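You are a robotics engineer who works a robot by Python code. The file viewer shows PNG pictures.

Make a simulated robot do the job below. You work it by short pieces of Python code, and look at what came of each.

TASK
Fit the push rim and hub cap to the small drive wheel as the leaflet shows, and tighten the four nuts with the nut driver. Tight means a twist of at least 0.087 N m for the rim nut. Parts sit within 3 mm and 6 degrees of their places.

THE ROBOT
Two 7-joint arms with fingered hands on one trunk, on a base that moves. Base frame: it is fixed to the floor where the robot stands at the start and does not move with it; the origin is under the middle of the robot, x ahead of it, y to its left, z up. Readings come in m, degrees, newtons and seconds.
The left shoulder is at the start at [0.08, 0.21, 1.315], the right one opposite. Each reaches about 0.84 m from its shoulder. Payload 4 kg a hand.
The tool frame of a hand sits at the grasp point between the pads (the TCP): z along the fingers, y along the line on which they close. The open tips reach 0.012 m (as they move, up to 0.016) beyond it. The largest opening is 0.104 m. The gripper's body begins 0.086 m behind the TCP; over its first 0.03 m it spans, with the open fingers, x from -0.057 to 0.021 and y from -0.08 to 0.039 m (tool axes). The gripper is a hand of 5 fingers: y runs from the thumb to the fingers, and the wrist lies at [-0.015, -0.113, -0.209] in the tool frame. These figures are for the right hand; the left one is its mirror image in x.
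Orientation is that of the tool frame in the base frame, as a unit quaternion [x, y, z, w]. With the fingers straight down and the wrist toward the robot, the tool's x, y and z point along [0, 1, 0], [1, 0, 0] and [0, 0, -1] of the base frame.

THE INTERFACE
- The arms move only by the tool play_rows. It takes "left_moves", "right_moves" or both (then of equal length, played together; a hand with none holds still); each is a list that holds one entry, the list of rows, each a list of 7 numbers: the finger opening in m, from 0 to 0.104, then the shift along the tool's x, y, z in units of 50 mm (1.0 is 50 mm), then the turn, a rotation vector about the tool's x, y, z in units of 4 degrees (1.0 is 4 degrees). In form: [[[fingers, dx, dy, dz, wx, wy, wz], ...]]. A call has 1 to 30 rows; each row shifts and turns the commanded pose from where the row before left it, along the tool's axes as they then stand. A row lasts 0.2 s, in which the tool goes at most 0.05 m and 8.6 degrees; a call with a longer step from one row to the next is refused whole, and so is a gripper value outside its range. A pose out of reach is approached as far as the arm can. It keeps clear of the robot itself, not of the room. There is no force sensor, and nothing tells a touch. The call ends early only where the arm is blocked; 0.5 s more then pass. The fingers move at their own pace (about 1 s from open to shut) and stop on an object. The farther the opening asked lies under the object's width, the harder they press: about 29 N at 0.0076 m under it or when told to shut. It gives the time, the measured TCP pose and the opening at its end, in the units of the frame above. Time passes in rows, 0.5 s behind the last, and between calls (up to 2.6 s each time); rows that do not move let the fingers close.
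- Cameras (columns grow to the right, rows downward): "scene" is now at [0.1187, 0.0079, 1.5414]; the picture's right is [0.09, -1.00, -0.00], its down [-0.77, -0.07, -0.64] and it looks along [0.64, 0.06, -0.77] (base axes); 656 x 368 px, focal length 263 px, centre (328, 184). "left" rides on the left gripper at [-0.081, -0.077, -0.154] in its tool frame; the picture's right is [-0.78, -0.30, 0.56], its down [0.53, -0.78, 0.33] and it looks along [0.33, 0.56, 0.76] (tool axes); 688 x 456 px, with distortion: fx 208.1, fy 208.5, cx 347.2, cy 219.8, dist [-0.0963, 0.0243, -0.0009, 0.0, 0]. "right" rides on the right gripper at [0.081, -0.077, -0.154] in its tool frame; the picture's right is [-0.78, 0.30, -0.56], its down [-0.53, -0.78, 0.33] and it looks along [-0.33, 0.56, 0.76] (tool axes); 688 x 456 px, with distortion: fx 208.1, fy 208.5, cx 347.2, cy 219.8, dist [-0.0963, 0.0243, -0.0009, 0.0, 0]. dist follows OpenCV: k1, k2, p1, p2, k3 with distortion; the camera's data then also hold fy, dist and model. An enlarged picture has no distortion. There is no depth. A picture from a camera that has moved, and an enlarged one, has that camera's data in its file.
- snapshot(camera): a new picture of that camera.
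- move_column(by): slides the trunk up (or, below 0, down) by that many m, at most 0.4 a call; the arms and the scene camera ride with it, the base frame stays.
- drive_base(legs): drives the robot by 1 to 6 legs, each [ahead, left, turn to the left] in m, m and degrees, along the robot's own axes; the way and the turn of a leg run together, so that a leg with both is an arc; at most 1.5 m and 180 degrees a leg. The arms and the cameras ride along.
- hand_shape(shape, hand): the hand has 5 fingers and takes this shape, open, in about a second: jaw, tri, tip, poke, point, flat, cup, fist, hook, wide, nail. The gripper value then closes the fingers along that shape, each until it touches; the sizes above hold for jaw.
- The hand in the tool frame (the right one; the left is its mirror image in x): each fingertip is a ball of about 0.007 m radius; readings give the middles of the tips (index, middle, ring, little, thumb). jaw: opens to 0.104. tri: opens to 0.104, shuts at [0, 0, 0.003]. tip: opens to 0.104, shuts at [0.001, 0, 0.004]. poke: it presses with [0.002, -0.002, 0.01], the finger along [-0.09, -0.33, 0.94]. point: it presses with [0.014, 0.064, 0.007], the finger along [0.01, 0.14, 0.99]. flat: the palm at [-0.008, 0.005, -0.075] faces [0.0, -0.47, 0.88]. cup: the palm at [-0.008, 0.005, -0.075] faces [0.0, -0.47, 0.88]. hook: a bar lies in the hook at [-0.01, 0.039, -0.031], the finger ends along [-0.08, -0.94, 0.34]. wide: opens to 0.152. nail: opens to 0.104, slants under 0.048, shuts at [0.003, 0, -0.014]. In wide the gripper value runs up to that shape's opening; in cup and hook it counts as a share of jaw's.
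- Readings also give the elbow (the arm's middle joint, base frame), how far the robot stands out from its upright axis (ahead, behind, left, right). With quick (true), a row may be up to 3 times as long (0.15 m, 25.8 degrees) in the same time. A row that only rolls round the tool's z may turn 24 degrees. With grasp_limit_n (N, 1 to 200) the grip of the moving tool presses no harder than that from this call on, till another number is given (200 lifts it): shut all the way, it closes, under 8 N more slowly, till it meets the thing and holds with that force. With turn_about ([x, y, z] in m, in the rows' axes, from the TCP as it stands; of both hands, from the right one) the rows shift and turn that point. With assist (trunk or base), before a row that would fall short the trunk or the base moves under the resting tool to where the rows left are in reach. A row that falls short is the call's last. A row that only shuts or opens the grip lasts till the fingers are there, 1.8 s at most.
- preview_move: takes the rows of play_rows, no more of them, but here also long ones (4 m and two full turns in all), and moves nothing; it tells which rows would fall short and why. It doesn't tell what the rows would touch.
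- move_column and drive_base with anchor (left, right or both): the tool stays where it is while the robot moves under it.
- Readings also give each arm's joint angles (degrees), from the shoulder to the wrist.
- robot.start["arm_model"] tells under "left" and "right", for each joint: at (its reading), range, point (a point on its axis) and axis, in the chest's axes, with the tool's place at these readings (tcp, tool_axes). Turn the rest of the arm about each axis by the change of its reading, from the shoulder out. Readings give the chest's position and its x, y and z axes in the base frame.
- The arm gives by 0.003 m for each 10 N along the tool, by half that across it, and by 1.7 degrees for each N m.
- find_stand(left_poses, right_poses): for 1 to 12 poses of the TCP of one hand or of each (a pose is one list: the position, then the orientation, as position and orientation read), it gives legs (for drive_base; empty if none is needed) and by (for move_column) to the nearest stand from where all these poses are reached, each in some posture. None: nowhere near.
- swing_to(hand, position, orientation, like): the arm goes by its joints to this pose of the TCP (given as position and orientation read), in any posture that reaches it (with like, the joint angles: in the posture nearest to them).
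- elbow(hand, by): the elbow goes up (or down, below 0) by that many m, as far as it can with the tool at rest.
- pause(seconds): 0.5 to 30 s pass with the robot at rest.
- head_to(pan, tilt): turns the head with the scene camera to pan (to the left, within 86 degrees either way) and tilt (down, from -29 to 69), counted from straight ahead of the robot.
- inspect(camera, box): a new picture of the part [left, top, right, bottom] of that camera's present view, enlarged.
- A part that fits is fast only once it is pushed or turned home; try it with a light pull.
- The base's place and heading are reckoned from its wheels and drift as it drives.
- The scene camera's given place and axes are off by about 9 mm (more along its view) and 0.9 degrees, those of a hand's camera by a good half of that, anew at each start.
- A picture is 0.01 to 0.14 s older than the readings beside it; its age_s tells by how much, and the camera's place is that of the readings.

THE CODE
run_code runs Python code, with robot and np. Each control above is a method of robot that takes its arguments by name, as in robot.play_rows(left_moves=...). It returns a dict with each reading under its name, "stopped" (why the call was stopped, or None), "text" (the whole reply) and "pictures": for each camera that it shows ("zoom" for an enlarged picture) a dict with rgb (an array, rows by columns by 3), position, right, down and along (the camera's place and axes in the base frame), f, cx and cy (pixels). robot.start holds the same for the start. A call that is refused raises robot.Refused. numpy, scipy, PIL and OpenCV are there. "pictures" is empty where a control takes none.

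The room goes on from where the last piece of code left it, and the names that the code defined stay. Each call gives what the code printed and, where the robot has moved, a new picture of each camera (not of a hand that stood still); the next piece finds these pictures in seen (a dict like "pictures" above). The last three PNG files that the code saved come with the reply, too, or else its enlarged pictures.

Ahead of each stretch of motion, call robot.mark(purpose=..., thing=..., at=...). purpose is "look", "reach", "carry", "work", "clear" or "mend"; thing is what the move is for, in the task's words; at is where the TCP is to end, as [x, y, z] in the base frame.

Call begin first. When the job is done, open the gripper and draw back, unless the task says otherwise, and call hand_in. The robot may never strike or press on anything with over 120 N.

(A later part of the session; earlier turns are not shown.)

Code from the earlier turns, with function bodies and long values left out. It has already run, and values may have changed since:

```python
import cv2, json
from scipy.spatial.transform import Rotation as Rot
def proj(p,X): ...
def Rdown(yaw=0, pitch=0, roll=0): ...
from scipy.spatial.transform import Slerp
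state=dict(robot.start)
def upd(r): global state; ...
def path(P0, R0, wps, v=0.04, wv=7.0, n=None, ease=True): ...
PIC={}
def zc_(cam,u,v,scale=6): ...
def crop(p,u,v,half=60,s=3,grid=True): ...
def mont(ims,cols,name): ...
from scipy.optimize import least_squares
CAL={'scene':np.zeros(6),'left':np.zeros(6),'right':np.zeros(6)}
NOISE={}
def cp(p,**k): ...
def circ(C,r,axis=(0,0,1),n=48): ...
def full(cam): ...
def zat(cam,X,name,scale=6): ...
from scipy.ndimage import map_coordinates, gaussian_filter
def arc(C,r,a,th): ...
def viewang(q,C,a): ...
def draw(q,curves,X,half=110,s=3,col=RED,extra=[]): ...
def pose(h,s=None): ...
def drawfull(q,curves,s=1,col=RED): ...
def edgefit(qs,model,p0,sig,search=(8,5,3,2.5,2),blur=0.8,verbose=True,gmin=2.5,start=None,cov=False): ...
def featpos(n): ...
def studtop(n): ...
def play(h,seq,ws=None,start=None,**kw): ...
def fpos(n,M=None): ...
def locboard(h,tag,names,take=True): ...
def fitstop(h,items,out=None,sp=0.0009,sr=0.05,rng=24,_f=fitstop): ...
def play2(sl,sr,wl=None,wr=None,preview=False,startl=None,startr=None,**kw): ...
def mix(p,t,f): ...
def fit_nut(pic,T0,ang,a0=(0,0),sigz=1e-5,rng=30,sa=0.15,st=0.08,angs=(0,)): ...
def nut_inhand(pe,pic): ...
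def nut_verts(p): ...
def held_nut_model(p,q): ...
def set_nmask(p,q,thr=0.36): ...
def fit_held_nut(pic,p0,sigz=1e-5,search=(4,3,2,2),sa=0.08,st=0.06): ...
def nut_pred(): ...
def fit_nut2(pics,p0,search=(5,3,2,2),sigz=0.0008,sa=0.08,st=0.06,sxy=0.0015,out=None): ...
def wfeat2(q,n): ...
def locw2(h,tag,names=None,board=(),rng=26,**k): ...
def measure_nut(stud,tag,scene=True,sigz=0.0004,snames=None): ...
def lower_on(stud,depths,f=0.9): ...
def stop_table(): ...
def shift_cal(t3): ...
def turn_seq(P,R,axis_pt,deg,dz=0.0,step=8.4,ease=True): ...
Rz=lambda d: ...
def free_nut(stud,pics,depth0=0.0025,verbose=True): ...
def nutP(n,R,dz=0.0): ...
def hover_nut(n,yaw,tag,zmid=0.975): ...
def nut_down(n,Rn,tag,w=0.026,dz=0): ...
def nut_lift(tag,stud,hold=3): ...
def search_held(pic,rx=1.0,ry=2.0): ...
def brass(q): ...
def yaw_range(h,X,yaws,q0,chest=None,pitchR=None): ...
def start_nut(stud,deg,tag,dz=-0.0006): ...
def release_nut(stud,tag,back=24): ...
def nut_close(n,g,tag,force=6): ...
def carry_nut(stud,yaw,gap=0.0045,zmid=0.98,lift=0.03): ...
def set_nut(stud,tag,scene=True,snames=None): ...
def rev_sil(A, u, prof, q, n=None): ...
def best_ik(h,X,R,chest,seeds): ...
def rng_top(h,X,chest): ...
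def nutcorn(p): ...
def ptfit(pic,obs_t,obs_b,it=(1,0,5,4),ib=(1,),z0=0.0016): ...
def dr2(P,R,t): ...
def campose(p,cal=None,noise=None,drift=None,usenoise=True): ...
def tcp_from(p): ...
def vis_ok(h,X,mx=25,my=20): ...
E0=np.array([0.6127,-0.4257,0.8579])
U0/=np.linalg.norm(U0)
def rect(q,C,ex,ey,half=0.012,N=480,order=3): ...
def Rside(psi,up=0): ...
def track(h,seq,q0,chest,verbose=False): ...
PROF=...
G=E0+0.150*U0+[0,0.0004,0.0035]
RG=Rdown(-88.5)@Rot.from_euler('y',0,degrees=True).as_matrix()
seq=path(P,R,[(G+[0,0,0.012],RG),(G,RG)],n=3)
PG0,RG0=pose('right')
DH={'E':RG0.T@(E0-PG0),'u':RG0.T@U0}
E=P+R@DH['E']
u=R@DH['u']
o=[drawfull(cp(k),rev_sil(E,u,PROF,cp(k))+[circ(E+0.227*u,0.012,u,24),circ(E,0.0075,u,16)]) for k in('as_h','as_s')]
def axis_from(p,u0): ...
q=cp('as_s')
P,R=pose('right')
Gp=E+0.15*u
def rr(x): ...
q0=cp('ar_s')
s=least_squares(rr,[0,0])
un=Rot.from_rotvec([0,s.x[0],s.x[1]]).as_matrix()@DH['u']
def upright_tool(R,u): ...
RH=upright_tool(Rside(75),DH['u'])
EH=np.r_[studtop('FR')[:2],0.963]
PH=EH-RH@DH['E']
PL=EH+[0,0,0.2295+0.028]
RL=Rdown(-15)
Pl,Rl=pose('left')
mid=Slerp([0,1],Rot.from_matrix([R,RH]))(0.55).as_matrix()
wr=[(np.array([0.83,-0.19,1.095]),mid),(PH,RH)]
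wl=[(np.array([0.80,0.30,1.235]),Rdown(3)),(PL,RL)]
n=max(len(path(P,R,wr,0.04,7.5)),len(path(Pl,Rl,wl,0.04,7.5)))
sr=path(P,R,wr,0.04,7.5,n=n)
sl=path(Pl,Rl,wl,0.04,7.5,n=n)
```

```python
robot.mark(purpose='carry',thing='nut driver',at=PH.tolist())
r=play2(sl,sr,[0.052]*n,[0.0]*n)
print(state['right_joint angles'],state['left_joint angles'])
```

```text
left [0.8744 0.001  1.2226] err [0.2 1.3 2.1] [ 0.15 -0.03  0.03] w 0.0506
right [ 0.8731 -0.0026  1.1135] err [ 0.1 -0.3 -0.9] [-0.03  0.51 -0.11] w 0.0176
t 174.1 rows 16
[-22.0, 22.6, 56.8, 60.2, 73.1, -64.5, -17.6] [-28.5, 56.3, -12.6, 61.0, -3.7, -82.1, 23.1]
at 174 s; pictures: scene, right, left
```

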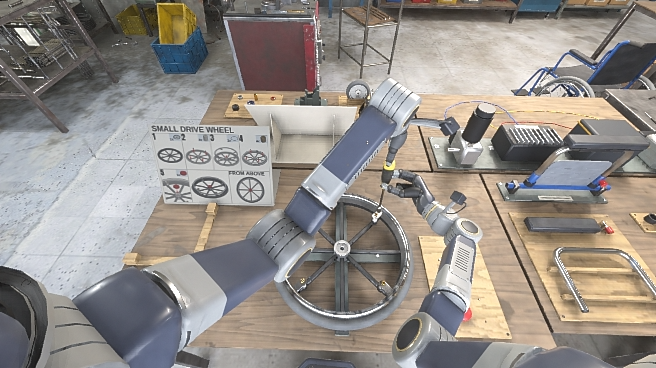

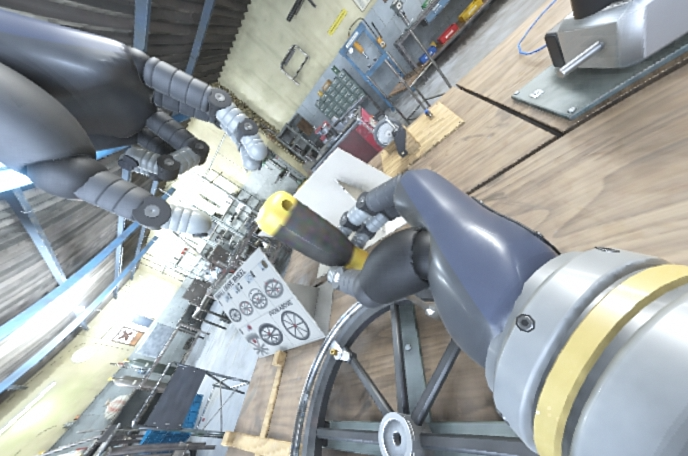

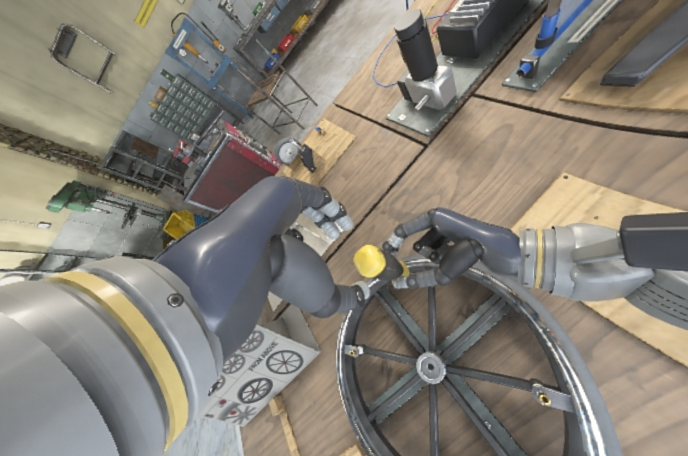

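```python
i1=locw2('scene','at',['hub','NL','NR','FR'])
i2=locw2('left','at',['hub','NL','NR','FL'],board=['bFL','bNL'],rng=14)
i3=locw2('right','at',['hub','FL'],rng=16)
P,R=pose('right');E=P+R@DH['E'];u=R@DH['u']
zat('scene',E+0.01*u,'ats_s');zat('scene',E+0.17*u,'ats_h');zat('left',E+0.17*u,'atl_h');zat('right',E+0.2*u,'atr_h',4);zat('right',E,'atr_s')
def dmodel(E,u,q):return rev_sil(E,u,PROF,q)+[circ(E+0.227*u,0.012,u,24),circ(E,0.0075,u,16)]
o=[drawfull(cp(k),dmodel(E,u,cp(k))) for k in('ats_s','ats_h','atl_h','atr_h')]
mont(o,2,'z2.png');mont(i1+i2+i3,6,'z1.png');print(E,u)
```

```text
edgefit n 354 / 536 mad px 0.26
stop ('scene', 174.1) corr mm [-0.6  -0.16  0.47] deg [-0.002  0.019 -0.044] sd [0.5  0.56 0.53] [('ats_hub', [-1.0, 0.0], 14.0), ('ats_NL', [-2.0, -1.0], 7.7), ('ats_NR', [-1.0, -2.0], 10.3), ('ats_FR', [-1.0, -1.0], 11.3)]
edgefit n 182 / 560 mad px 0.62
stop ('left', 174.1) corr mm [-3.33  0.62 -1.85] deg [-0.03   0.098 -0.047] sd [0.4  0.38 0.37] [('atl_hub', [-14.0, -11.0], 13.3), ('atl_NL', [-12.0, -14.0], 1.0), ('atl_NR', [8.0, -12.0], 5.9), ('atl_FL', [-12.0, -10.0], 12.1), ('atl_bFL', [-11.0, -11.0], 0.3)]
edgefit n 183 / 236 mad px 0.25
stop ('right', 174.1) corr mm [-0.01  0.17 -0.42] deg [-0.026  0.022 -0.038] sd [0.3  0.26 0.41] [('atr_hub', [-1.0, 0.0], 11.6), ('atr_FL', [-1.0, 0.0], 11.7)]
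[ 0.8728 -0.0007  0.9616] [0.0093 0.001  1.    ]
at 174 s; pictures: z2.png, z1.png
```

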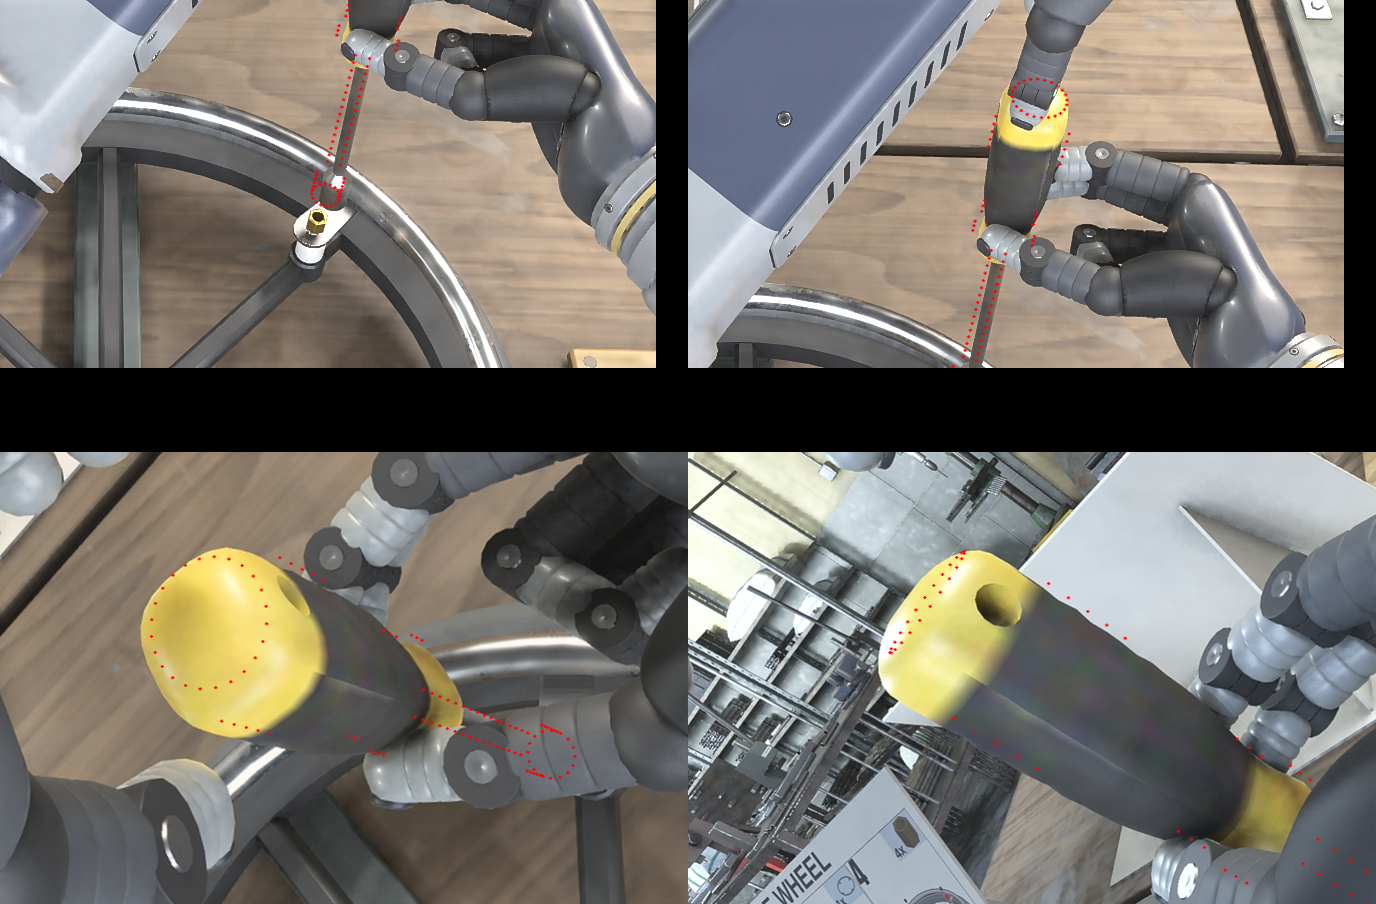

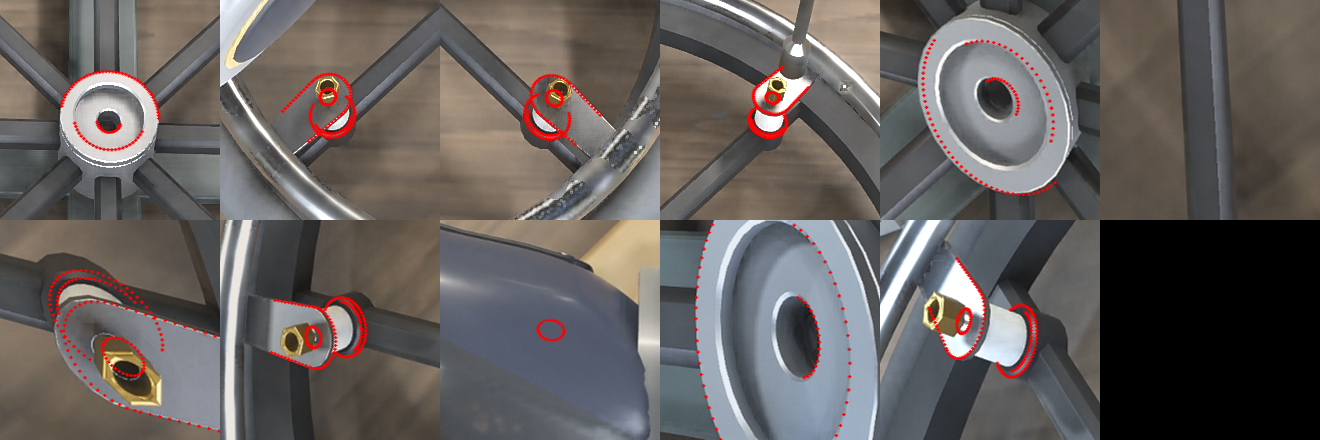

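```python
for k in CAL:print(k,(CAL[k][:3]*1000).round(2),np.degrees(CAL[k][3:]).round(3))
print([(k,PIC[k]['t']) for k in PIC if PIC[k]['cam']=='left'])
items=[('atl_'+n,(lambda n:lambda q:wfeat2(q,n))(n)) for n in('hub','NR','FL')]
i2=fitstop('left',items,sp=0.002,sr=0.5,rng=30)
mont(i2,3,'z1.png')
print([k for k in NOISE if k[0]=='left'],[(NOISE[k][:3]*1000).round(1).tolist() for k in NOISE if k[0]=='left'])
```

```text
scene [-2.74 17.77 -5.77] [-0.192  0.829  0.26 ]
left [-2.26  0.27 -1.57] [-0.468  0.084 -0.033]
right [2.03 5.1  5.93] [ 0.059 -0.286  0.096]
[('A_lfull', 5.4), ('z7', 0), ('z8', 0), ('z9', 0), ('zg', 3.1), ('zd', 3.1), ('Bl_1', 8.3), ('Bl_2', 8.3), ('Yl_hFL', 65.1), ('Yl_hFR', 65.1), ('Yl_hNL', 65.1), ('Yl_full', 65.1), ('Zl_hFL', 69.1), ('Zl_f', 69.1), ('a_l', 72.8), ('al_hFL', 72.8), ('bl_hFL', 73.9), ('cl_FL', 78.7), ('dl_FL', 79.7), ('el_FL', 81.0), ('fl_FL', 81.7), ('atl_hub', 174.1), ('atl_NL', 174.1), ('atl_NR', 174.1), ('atl_FL', 174.1), ('atl_bFL', 174.1), ('atl_h', 174.1)]
edgefit n 289 / 386 mad px 0.27
stop ('left', 174.1) corr mm [-3.32  1.26 -1.36] deg [-0.273  0.212  0.024] sd [1.22 1.11 0.56] [('atl_hub', [-14.0, -11.0], 13.3), ('atl_NR', [-24.0, -20.0], 6.8), ('atl_FL', [-12.0, -10.0], 12.1)]
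[('left', 0), ('left', 3.1), ('left', 8.3), ('left', 65.1), ('left', 69.1), ('left', 78.7), ('left', 174.1)] [[-0.1, 0.2, 0.0], [0.1, -0.0, -0.0], [0.1, -0.0, 0.0], [1.2, 0.4, -0.4], [1.3, 1.1, -1.0], [1.4, -0.0, 0.1], [-3.3, 1.3, -1.4]]
at 174 s; pictures: z1.png
```

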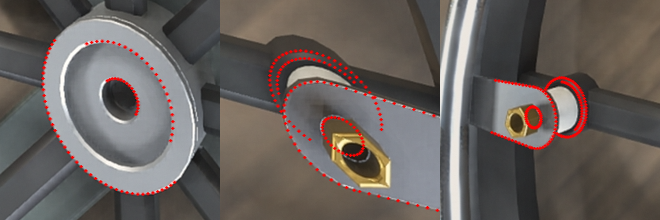

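```python
def rect_axis(q,E,u,s0,s1,hw=0.022,ppm=8000):
    s=np.arange(s0,s1,1/ppm);t=np.arange(-hw,hw,1/ppm);c=E+u*(s0+s1)/2;e=np.cross(u,c-q['position']);e/=np.linalg.norm(e)
    X=E+s[None,:,None]*u+t[:,None,None]*e;uv=proj(q,X)
    im=np.clip(np.stack([map_coordinates(q['rgb'][:,:,k].astype(float),[uv[...,1],uv[...,0]],order=1,mode='constant') for k in range(3)],-1),0,255).astype(np.uint8).copy()
    for sv in np.arange(np.ceil(s0*100)/100,s1,0.01):
        x=int((sv-s0)*ppm);cv2.line(im,(x,0),(x,10),(255,0,0),1);cv2.putText(im,'%d'%round(sv*1000),(x-12,24),0,0.4,(255,0,0),1)
    for tv in(-0.015,-0.01,0,0.01,0.015):
        y=int((tv+hw)*ppm)
        for x in range(0,im.shape[1],16):cv2.line(im,(x,y),(x+2,y),(0,255,255),1)
    v=q['position']-c;v-=u*(v@u);return im,v/np.linalg.norm(v)
ims=[]
for k in['aq_h','aps_d2','aa_drv','g_drv']:
    im,v=rect_axis(cp(k),E0,U0,0.118,0.236);ims.append(im);print(k,v.round(2))
for k in['atr_h','ats_h']:
    im,v=rect_axis(cp(k),E,u,0.118,0.236);ims.append(im);print(k,v.round(2))
mont(ims,2,'z1.png')
q=cp('atl_h');Ct=E+0.215*u
im=rect(q,Ct,np.array([0,-1.,0]),np.array([1.,0,0]),0.03,600).copy();cv2.drawMarker(im,(300,300),(255,0,0));cv2.circle(im,(300,300),150,(255,0,0),1)
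mont([im],1,'z2.png')
```

```text
aq_h [-0.03  0.38  0.92]
aps_d2 [-0.04  0.63  0.77]
aa_drv [-0.04  0.74  0.67]
g_drv [-0.04  0.72  0.69]
atr_h [-0.68 -0.73  0.01]
ats_h [-0.97  0.24  0.01]
at 174 s; pictures: z1.png, z2.png
```

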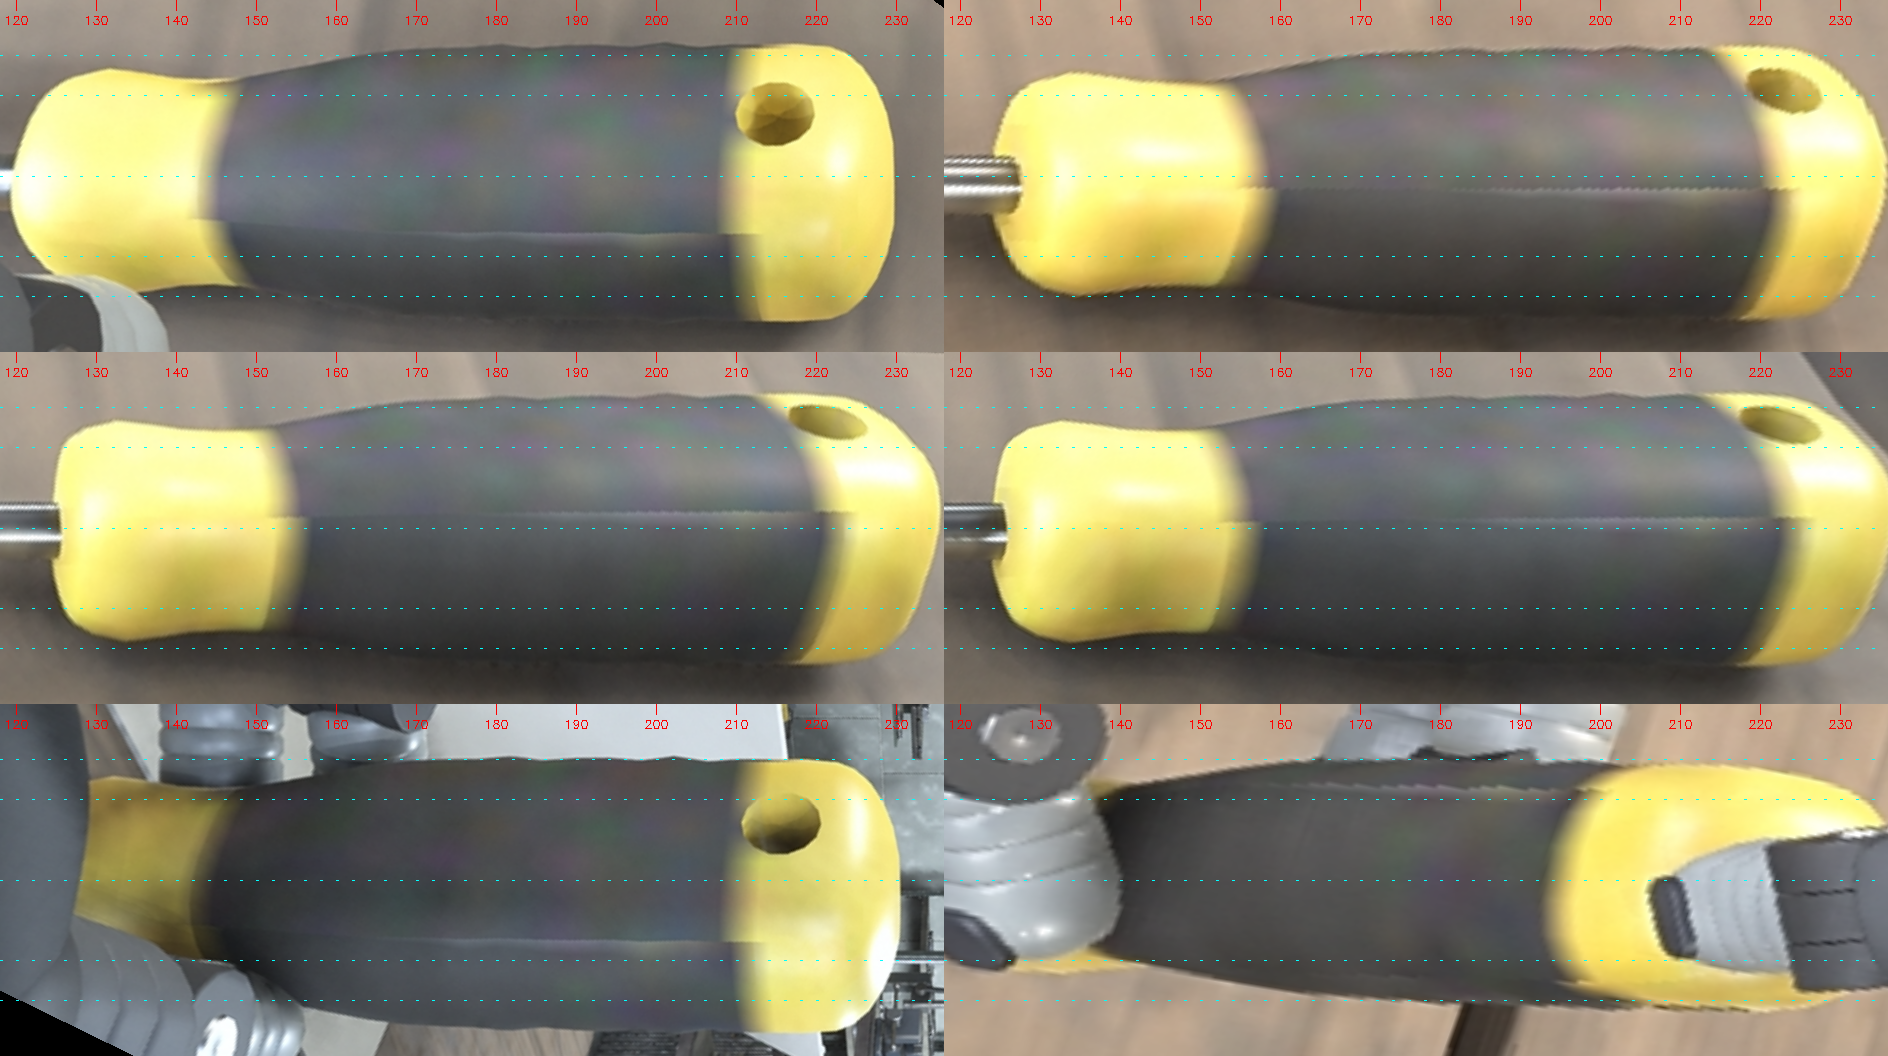

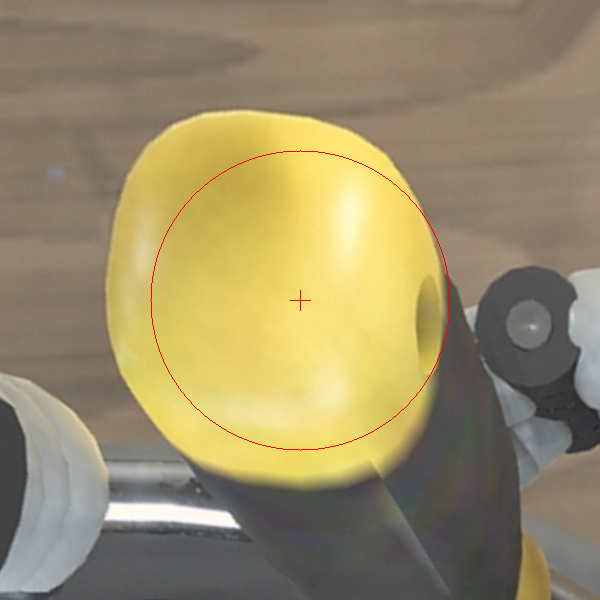

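```python
def drv_axis(p):
    u=np.array([p[3],p[4],1.]);return np.array(p[:3]),u/np.linalg.norm(u)
def drv_curves(E,u,q,parts='shtb',rh=0.0165):
    cs=[]
    if 's' in parts:cs+=rev_sil(E,u,[((0.002,0.0075),(0.018,0.0075),8)],q)
    if 'h' in parts:cs+=rev_sil(E,u,[((0.032,0.0035),(0.085,0.0035),14)],q)
    if 'H' in parts:cs+=rev_sil(E,u,[((0.09,0.0035),(0.115,0.0035),8)],q)
    if 't' in parts:cs+=rev_sil(E,u,[((0.172,rh-0.0006),(0.19,rh),6),((0.193,rh),(0.22,rh),9)],q)
    if 'b' in parts:
        f=viewang(q,E,u);cs.append((arc(E+0.0004*u,0.0073,u,f+np.linspace(-1.1,1.1,12)),False,np.ones(12,bool)))
    if 'c' in parts:
        f=viewang(q,E,u);cs.append((arc(E+0.020*u,0.0075,u,f+np.linspace(-1.0,1.0,10)),False,np.ones(10,bool)))
    if 'y' in parts:
        f=viewang(q,E,u);cs.append((arc(E+0.2135*u,0.0163,u,f+np.linspace(-0.9,0.9,10)),False,np.ones(10,bool)))
    return cs
def fit_drv(items,E,u,sig=(0.003,0.003,0.001,0.02,0.02),search=(10,6,4,2.5,2)):
    qs=[dict(cp(k),parts=pa,idx=i) for i,(k,pa) in enumerate(items)]
    def model(p,q):
        E_,u_=drv_axis(p);return drv_curves(E_,u_,q,q['parts'],0.0165+p[5+q['idx']])
    p0=np.r_[E,u[:2]/u[2],np.zeros(len(qs))]
    p,sd=edgefit(qs,model,p0,np.r_[sig,[0.0008]*len(qs)],search=search,cov=True)
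    E_,u_=drv_axis(p);print('E',E_.round(4),'u',u_.round(4),'sd',(sd[:3]*1000).round(2),sd[3:5].round(4),'dr',(p[5:]*1000).round(1))
    return E_,u_,[drawfull(q,model(p,q)) for q in qs]
E1,u1,o=fit_drv([('ats_s','shHb'),('ats_h','tH'),('atl_h','t'),('atr_h','t')],E+[0,-0.001,0],u+[-0.01,0.015,0],search=(12,8,5,3,2))
mont(o,2,'z2.png')
Pl,Rl=pose('left');print('left TCP',Pl,'raw',tcp_from(full('left'))[0],'axis at grip',E1+0.208*u1)
zat('right',Pl,'atr_l',2.5);q=cp('atr_l');tips=[tcp_from(full('left'))[0]+Rl@np.array(t) for t in state['left_fingertips']]
def ball(q,C,r=0.007):return circ(C,r,C-q['position'],24)
zat('scene',Pl,'ats_l');q2=cp('ats_l')
mont([drawfull(q,[ball(q,t) for t in tips]),drawfull(q2,[ball(q2,t) for t in tips])],2,'z1.png')
```

```text
edgefit n 164 / 178 mad px 0.25
E [ 0.87   -0.0044  0.9611] u [0.0157 0.0248 0.9996] sd [0.56 0.19 0.77] [0.003  0.0012] dr [ 0.  -1.2  0.3  0.5]
left TCP [0.8704 0.0016 1.2206] raw [0.8744 0.001  1.2226] axis at grip [0.8732 0.0007 1.169 ]
at 174 s; pictures: z2.png, z1.png
```

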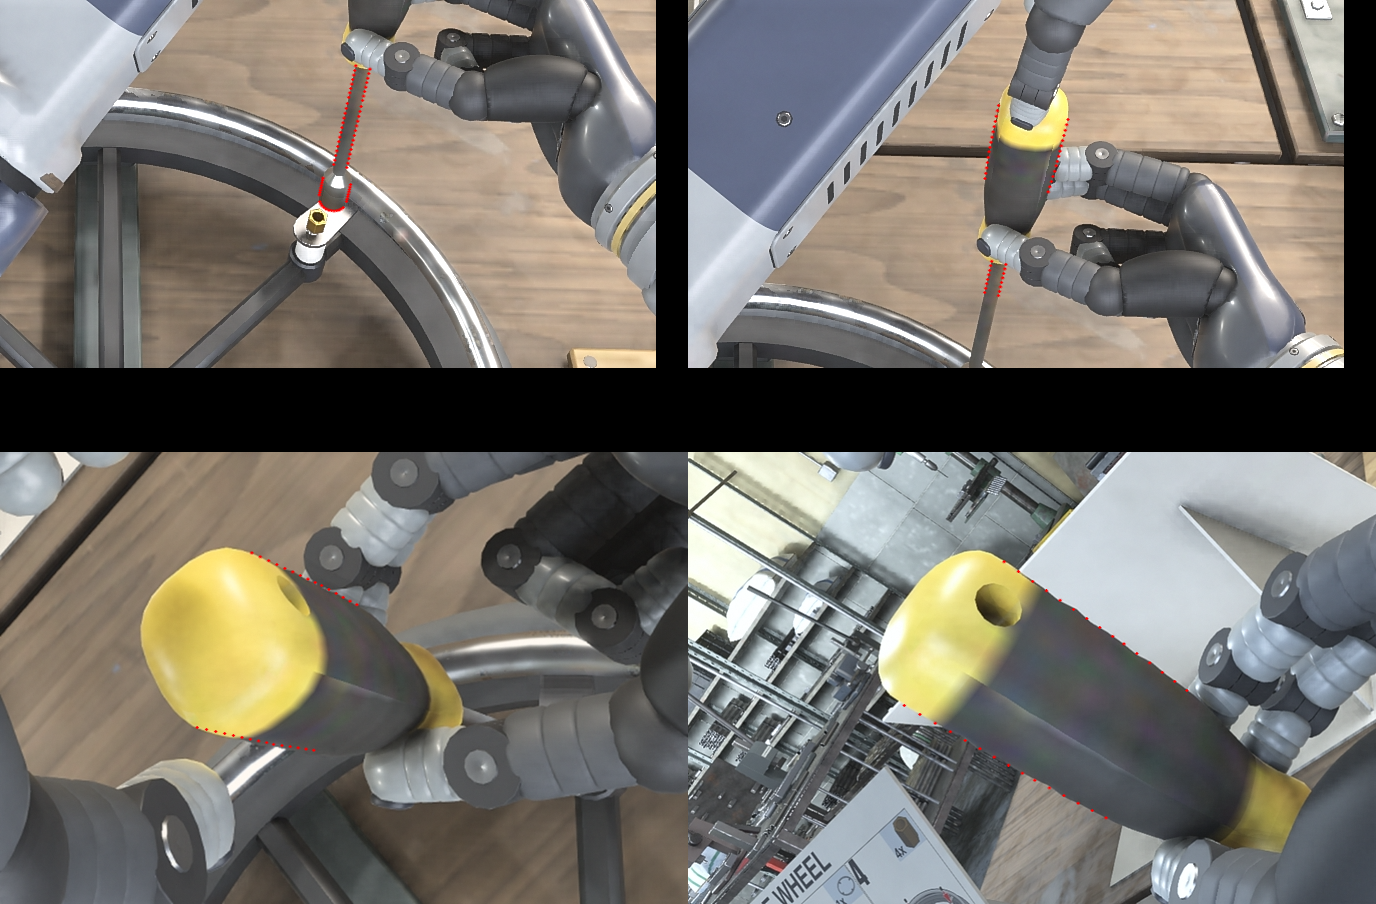

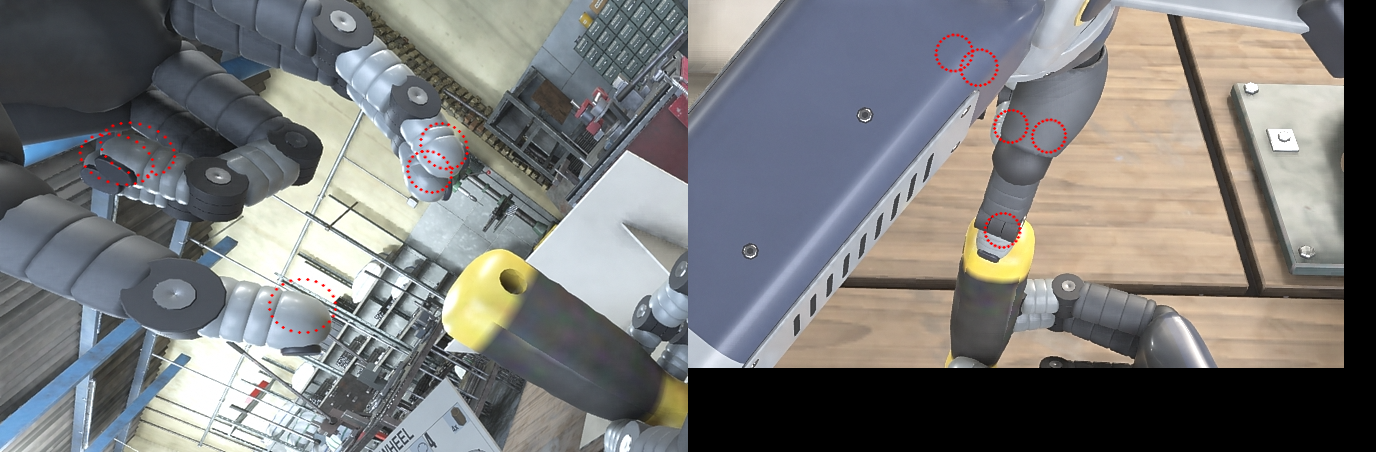

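```python
tips=[Pl+Rl@np.array(t) for t in state['left_fingertips']]
PIC['atl_f']=zc_('left',345,255,3.5);q3=cp('atl_f')
mont([drawfull(q,[ball(q,t) for t in tips]),drawfull(q2,[ball(q2,t) for t in tips]),drawfull(q3,[ball(q3,t) for t in tips])],2,'z1.png')
print(state['left_fingertips'],state['left_position'],np.degrees(Rot.from_matrix(Rl@Rdown(-15).T).as_rotvec()))
```

```text
[[-0.008, 0.0332, 0.0039], [0.0088, 0.0334, 0.0036], [0.0251, -0.0072, -0.0562], [0.0356, -0.0088, -0.0618], [-0.0003, -0.0317, 0.0029]] [0.8726, 0.0021, 1.2206] [-0.1207  0.1777  0.0562]
at 174 s; pictures: z1.png
```

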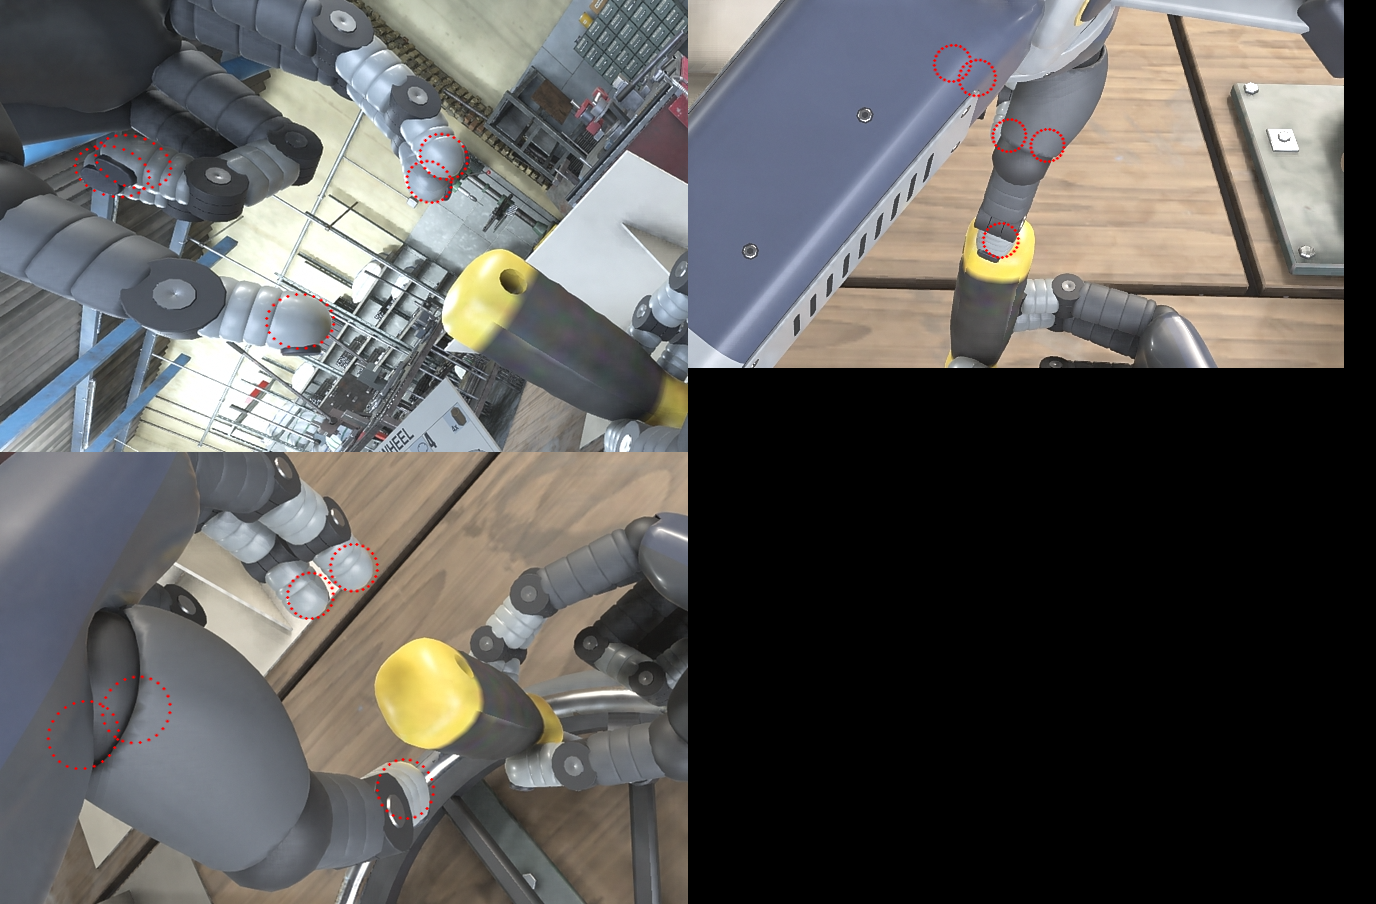

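```python
P,R=pose('right');DH['E']=R.T@(E1-P);DH['u']=R.T@u1;print(DH)
NT={'FR':0.9379,'NR':0.9377,'NL':0.9379,'FL':0.9378}
RH=upright_tool(R,DH['u']);EH=np.r_[studtop('FR')[:2],NT['FR']+0.004];PH=EH-RH@DH['E']
SG=0.2085
PL=EH+[0,0,SG-0.004];RL=Rdown(-15)
Pl,Rl=pose('left')
sr=path(P,R,[(PH+[0,0,0.010],RH),(PH,RH)],n=4);sl=path(Pl,Rl,[(PL+[0,0,0.04],RL),(PL,RL)],n=4)
robot.mark(purpose='carry',thing='nut driver',at=PH.tolist())
r=play2(sl,sr,[0.052]*4,[0.0]*4)
def loc3(tag,stud,sn=('hub','NL','NR'),ln=('hub','NR','FL'),rn=('hub','FL')):
    ims=[]
    if sn:ims+=locw2('scene',tag,list(sn))
    if ln:ims+=locw2('left',tag,[n for n in ln if vis_ok('left',featpos(n),45,30)],rng=30,sp=0.002,sr=0.2)
    if rn:ims+=locw2('right',tag,[n for n in rn if vis_ok('right',featpos(n),30,12)],rng=22,sp=0.0012,sr=0.1)
    mont(ims,7,'z1.png')
loc3('au','FR',sn=('hub','NL','NR','FR'))
P,R=pose('right');E=P+R@DH['E'];u=R@DH['u']
zat('scene',E+0.03*u,'aus_s');zat('scene',E+0.17*u,'aus_h');zat('left',E+0.17*u,'aul_h',4);zat('right',E+0.2*u,'aur_h',4)
E1,u1,o=fit_drv([('aus_s','shHb'),('aus_h','tH'),('aul_h','t'),('aur_h','t')],E,u,sig=(0.0015,0.0015,0.0008,0.008,0.008),search=(5,3,2))
q=cp('aus_s');uv=proj(q,E1);mont(o,2,'z2.png');mont([crop(q,uv[0],uv[1],45,8,False),draw(q,drv_curves(E1,u1,q,'sb'),E1,45,8)],2,'z3.png')
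print('socket-stud',((E1-studtop('FR'))*1000).round(2),'left',((pose('left')[0]-E1-u1*SG)*1000).round(1))
```

```text
{'E': array([-0.1515,  0.0009,  0.0101]), 'u': array([ 0.9983, -0.0141, -0.0558])}
left [ 0.8764 -0.0025  1.1481] err [ 2.3 -2.3  1.7] [ 0.25 -0.24 -0.35] w 0.0506
right [ 0.8757 -0.0037  1.0933] err [ 0.8 -1.5 -0.4] [ 0.22 -0.3   0.12] w 0.0179
t 175.4 rows 4
edgefit n 347 / 536 mad px 0.28
stop ('scene', 175.4) corr mm [-0.53 -0.19  0.51] deg [-0.002  0.017 -0.028] sd [0.5  0.56 0.53] [('aus_hub', [-1.0, 0.0], 13.8), ('aus_NL', [-2.0, -1.0], 8.0), ('aus_NR', [-1.0, -1.0], 9.7), ('aus_FR', [-1.0, -1.0], 11.0)]
edgefit n 275 / 386 mad px 0.32
stop ('left', 175.4) corr mm [-2.44  1.14 -2.27] deg [-0.12  -0.039 -0.159] sd [0.8  0.74 0.43] [('aul_hub', [-6.0, -3.0], 13.6), ('aul_NR', [-5.0, -9.0], 7.3), ('aul_FL', [-6.0, -3.0], 11.6)]
edgefit n 111 / 150 mad px 0.24
stop ('right', 175.4) corr mm [-0.12  0.48  0.75] deg [0.045 0.004 0.006] sd [0.68 0.95 0.83] [('aur_FL', [4.0, 0.0], 11.6)]
edgefit n 125 / 178 mad px 0.28
E [ 0.8768 -0.0016  0.9425] u [-0.0033  0.002   1.    ] sd [0.63 0.23 0.72] [0.0034 0.0014] dr [ 0.  -1.2  0.3  0.6]
socket-stud [ 2.67 -1.29 12.27] left [-1.9 -0.8 -5.3]
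at 175 s; pictures: scene, right, left, z1.png, z2.png, z3.png
```

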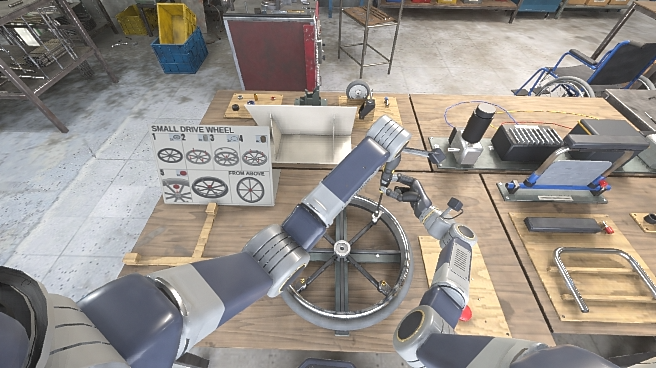

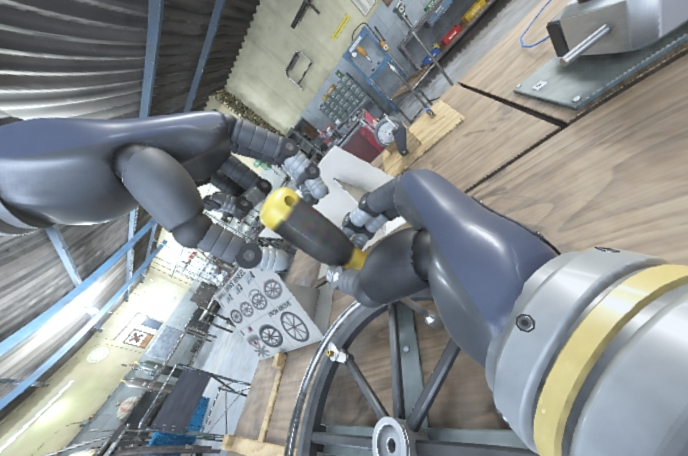

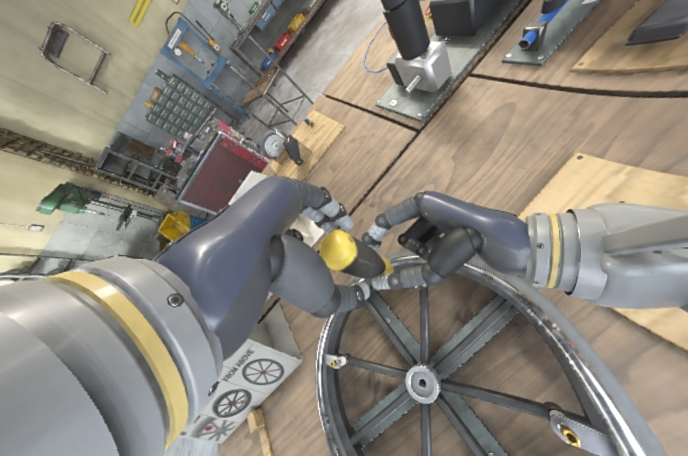

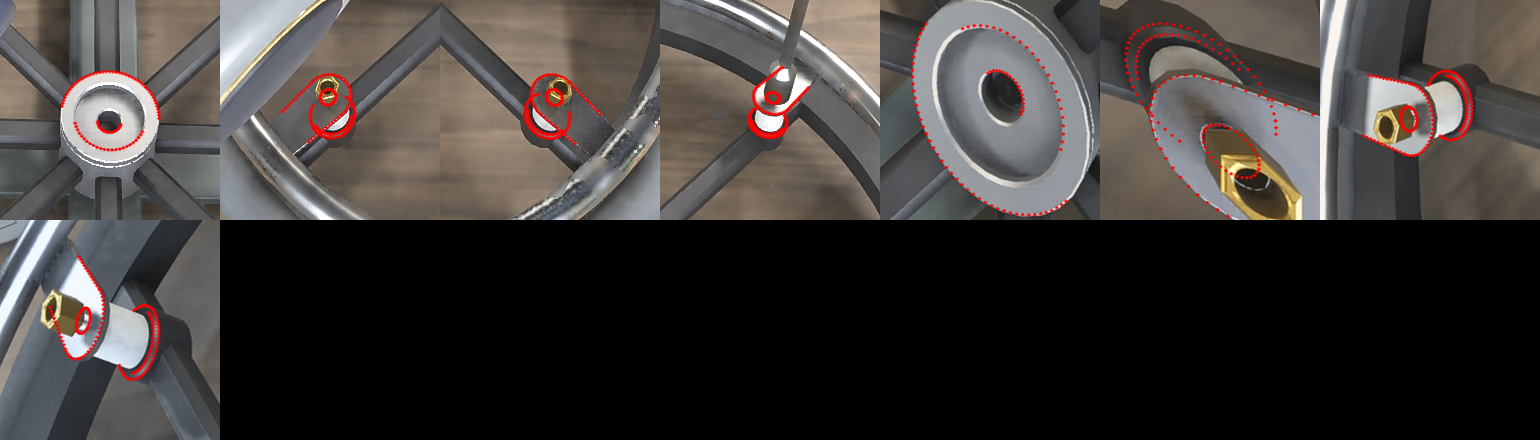

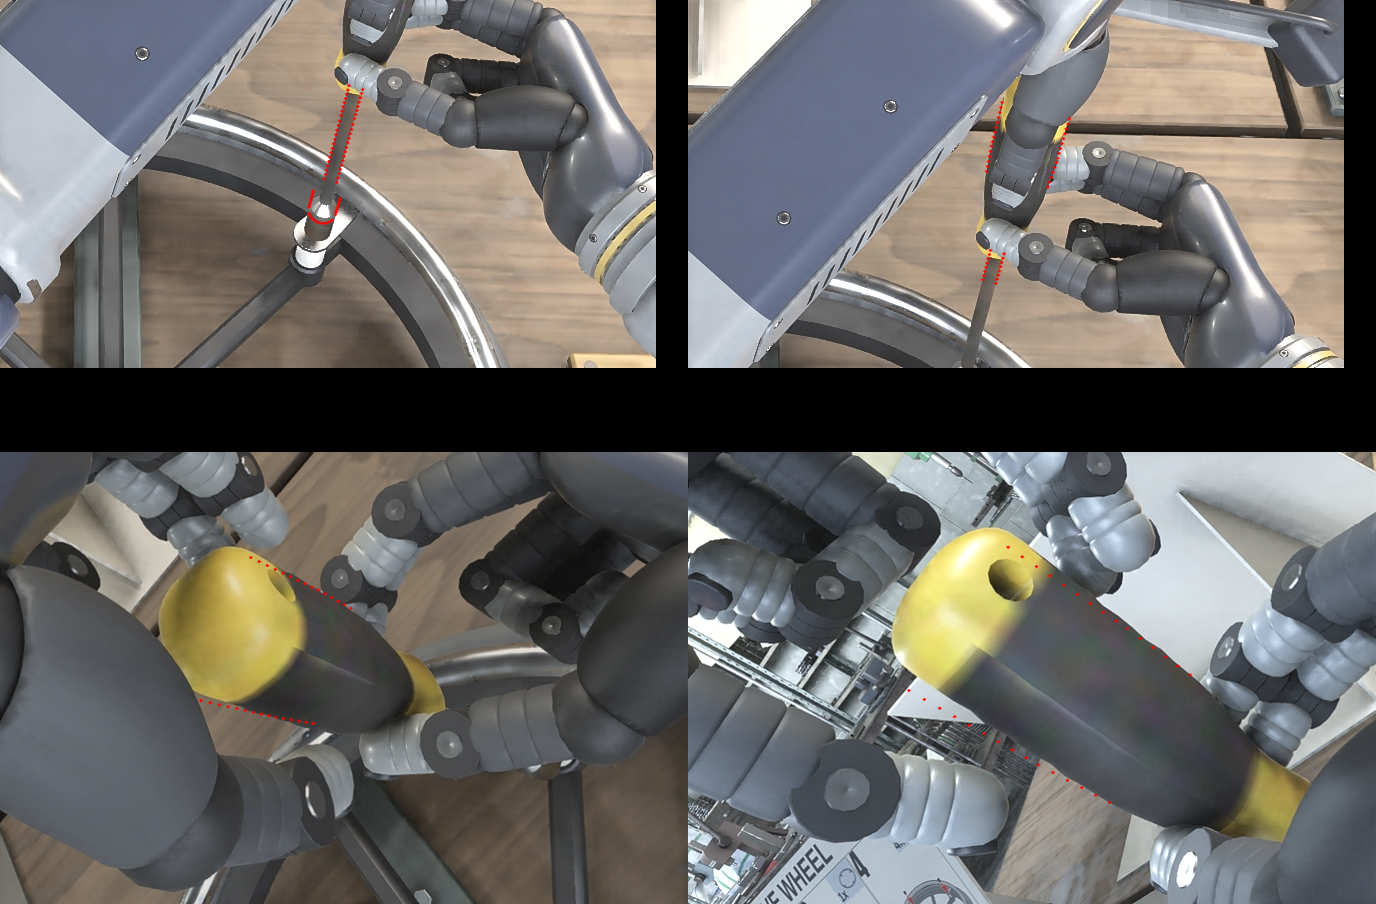

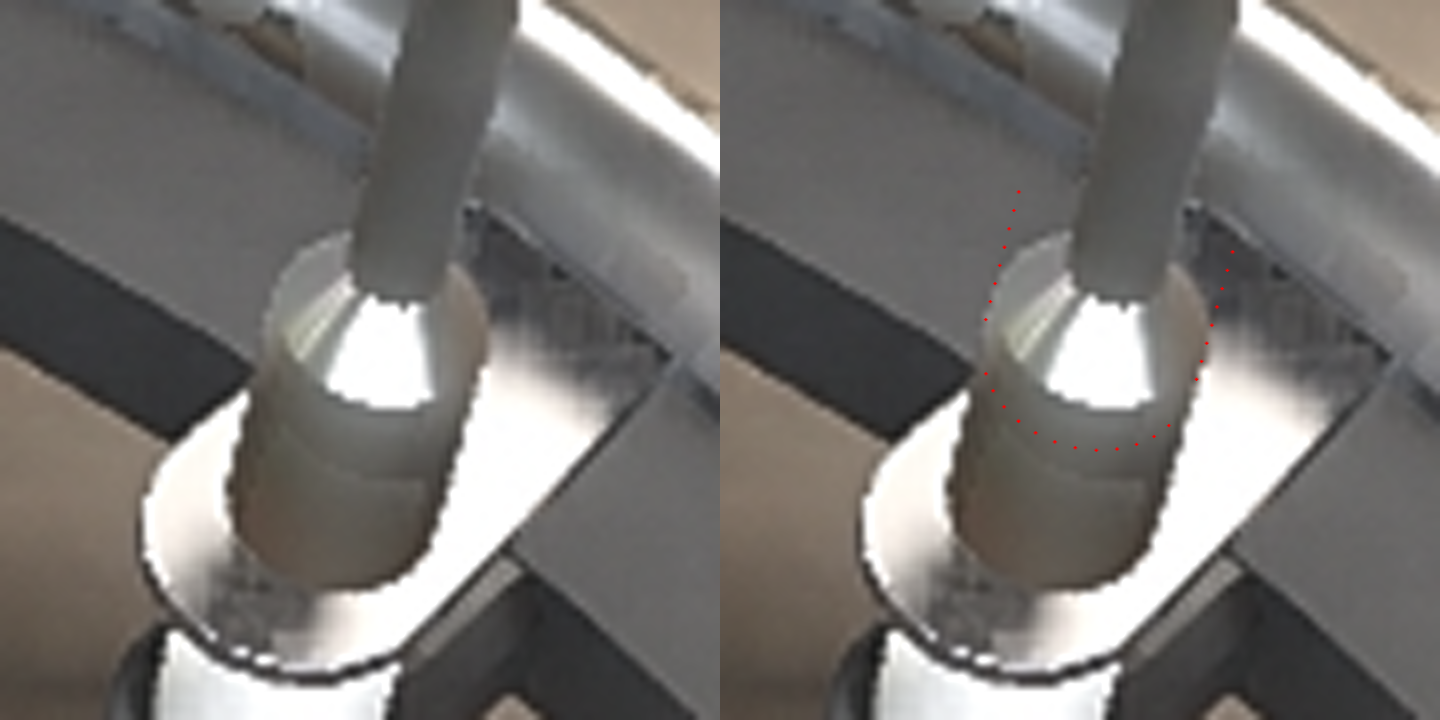

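```python
print(state['right_fingertips'],state['left_fingertips'])
zat('left',E,'aul_s');zat('right',E,'aur_s')
for E_i,u_i in [(E+[-0.010,0,0],u+[0.065,0,0]),(E+[0,0,-0.013],u+[0.02,0,0])]:
    E1,u1,o=fit_drv([('aus_s','shHbc'),('aus_h','H'),('aul_h','t'),('aur_h','ty')],E_i,u_i/np.linalg.norm(u_i),sig=(0.006,0.003,0.004,0.04,0.02),search=(12,8,5,3,2))
    print('socket-stud',((E1-studtop('FR'))*1000).round(2),'in right',(R.T@(E1+0.15*u1-P)*1000).round(1))
    if E_i[2]>0.935:mont(o,2,'z2.png');Ea,ua=E1,u1
    else:mont(o,2,'z3.png');Eb,ub=E1,u1
mont([PIC['aul_s']['rgb'],PIC['aur_s']['rgb']],2,'z1.png')
```

```text
[[0.0073, 0.016, 0.0035], [-0.0099, 0.0149, 0.003], [-0.0247, -0.0035, -0.0665], [-0.0369, -0.0063, -0.0705], [0.0012, -0.0192, 0.0021]] [[-0.008, 0.0332, 0.0039], [0.0088, 0.0334, 0.0036], [0.0251, -0.0072, -0.0562], [0.0356, -0.0088, -0.0618], [-0.0003, -0.0317, 0.0029]]
edgefit n 151 / 168 mad px 0.44
E [0.8645 0.0008 0.9439] u [ 0.0734 -0.0061  0.9973] sd [0.35 0.21 0.13] [0.0022 0.002 ] dr [0.  0.  0.4 0.7]
socket-stud [-9.69  1.04 13.61] in right [-0.6 -0.9  2.9]
edgefit n 150 / 168 mad px 0.45
E [0.8662 0.0003 0.9416] u [ 0.063  -0.0033  0.998 ] sd [0.38 0.21 0.16] [0.0025 0.0017] dr [0.  0.  0.6 0.7]
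socket-stud [-7.91  0.56 11.31] in right [-2.8 -0.6  3. ]
at 175 s; pictures: z2.png, z3.png, z1.png
```

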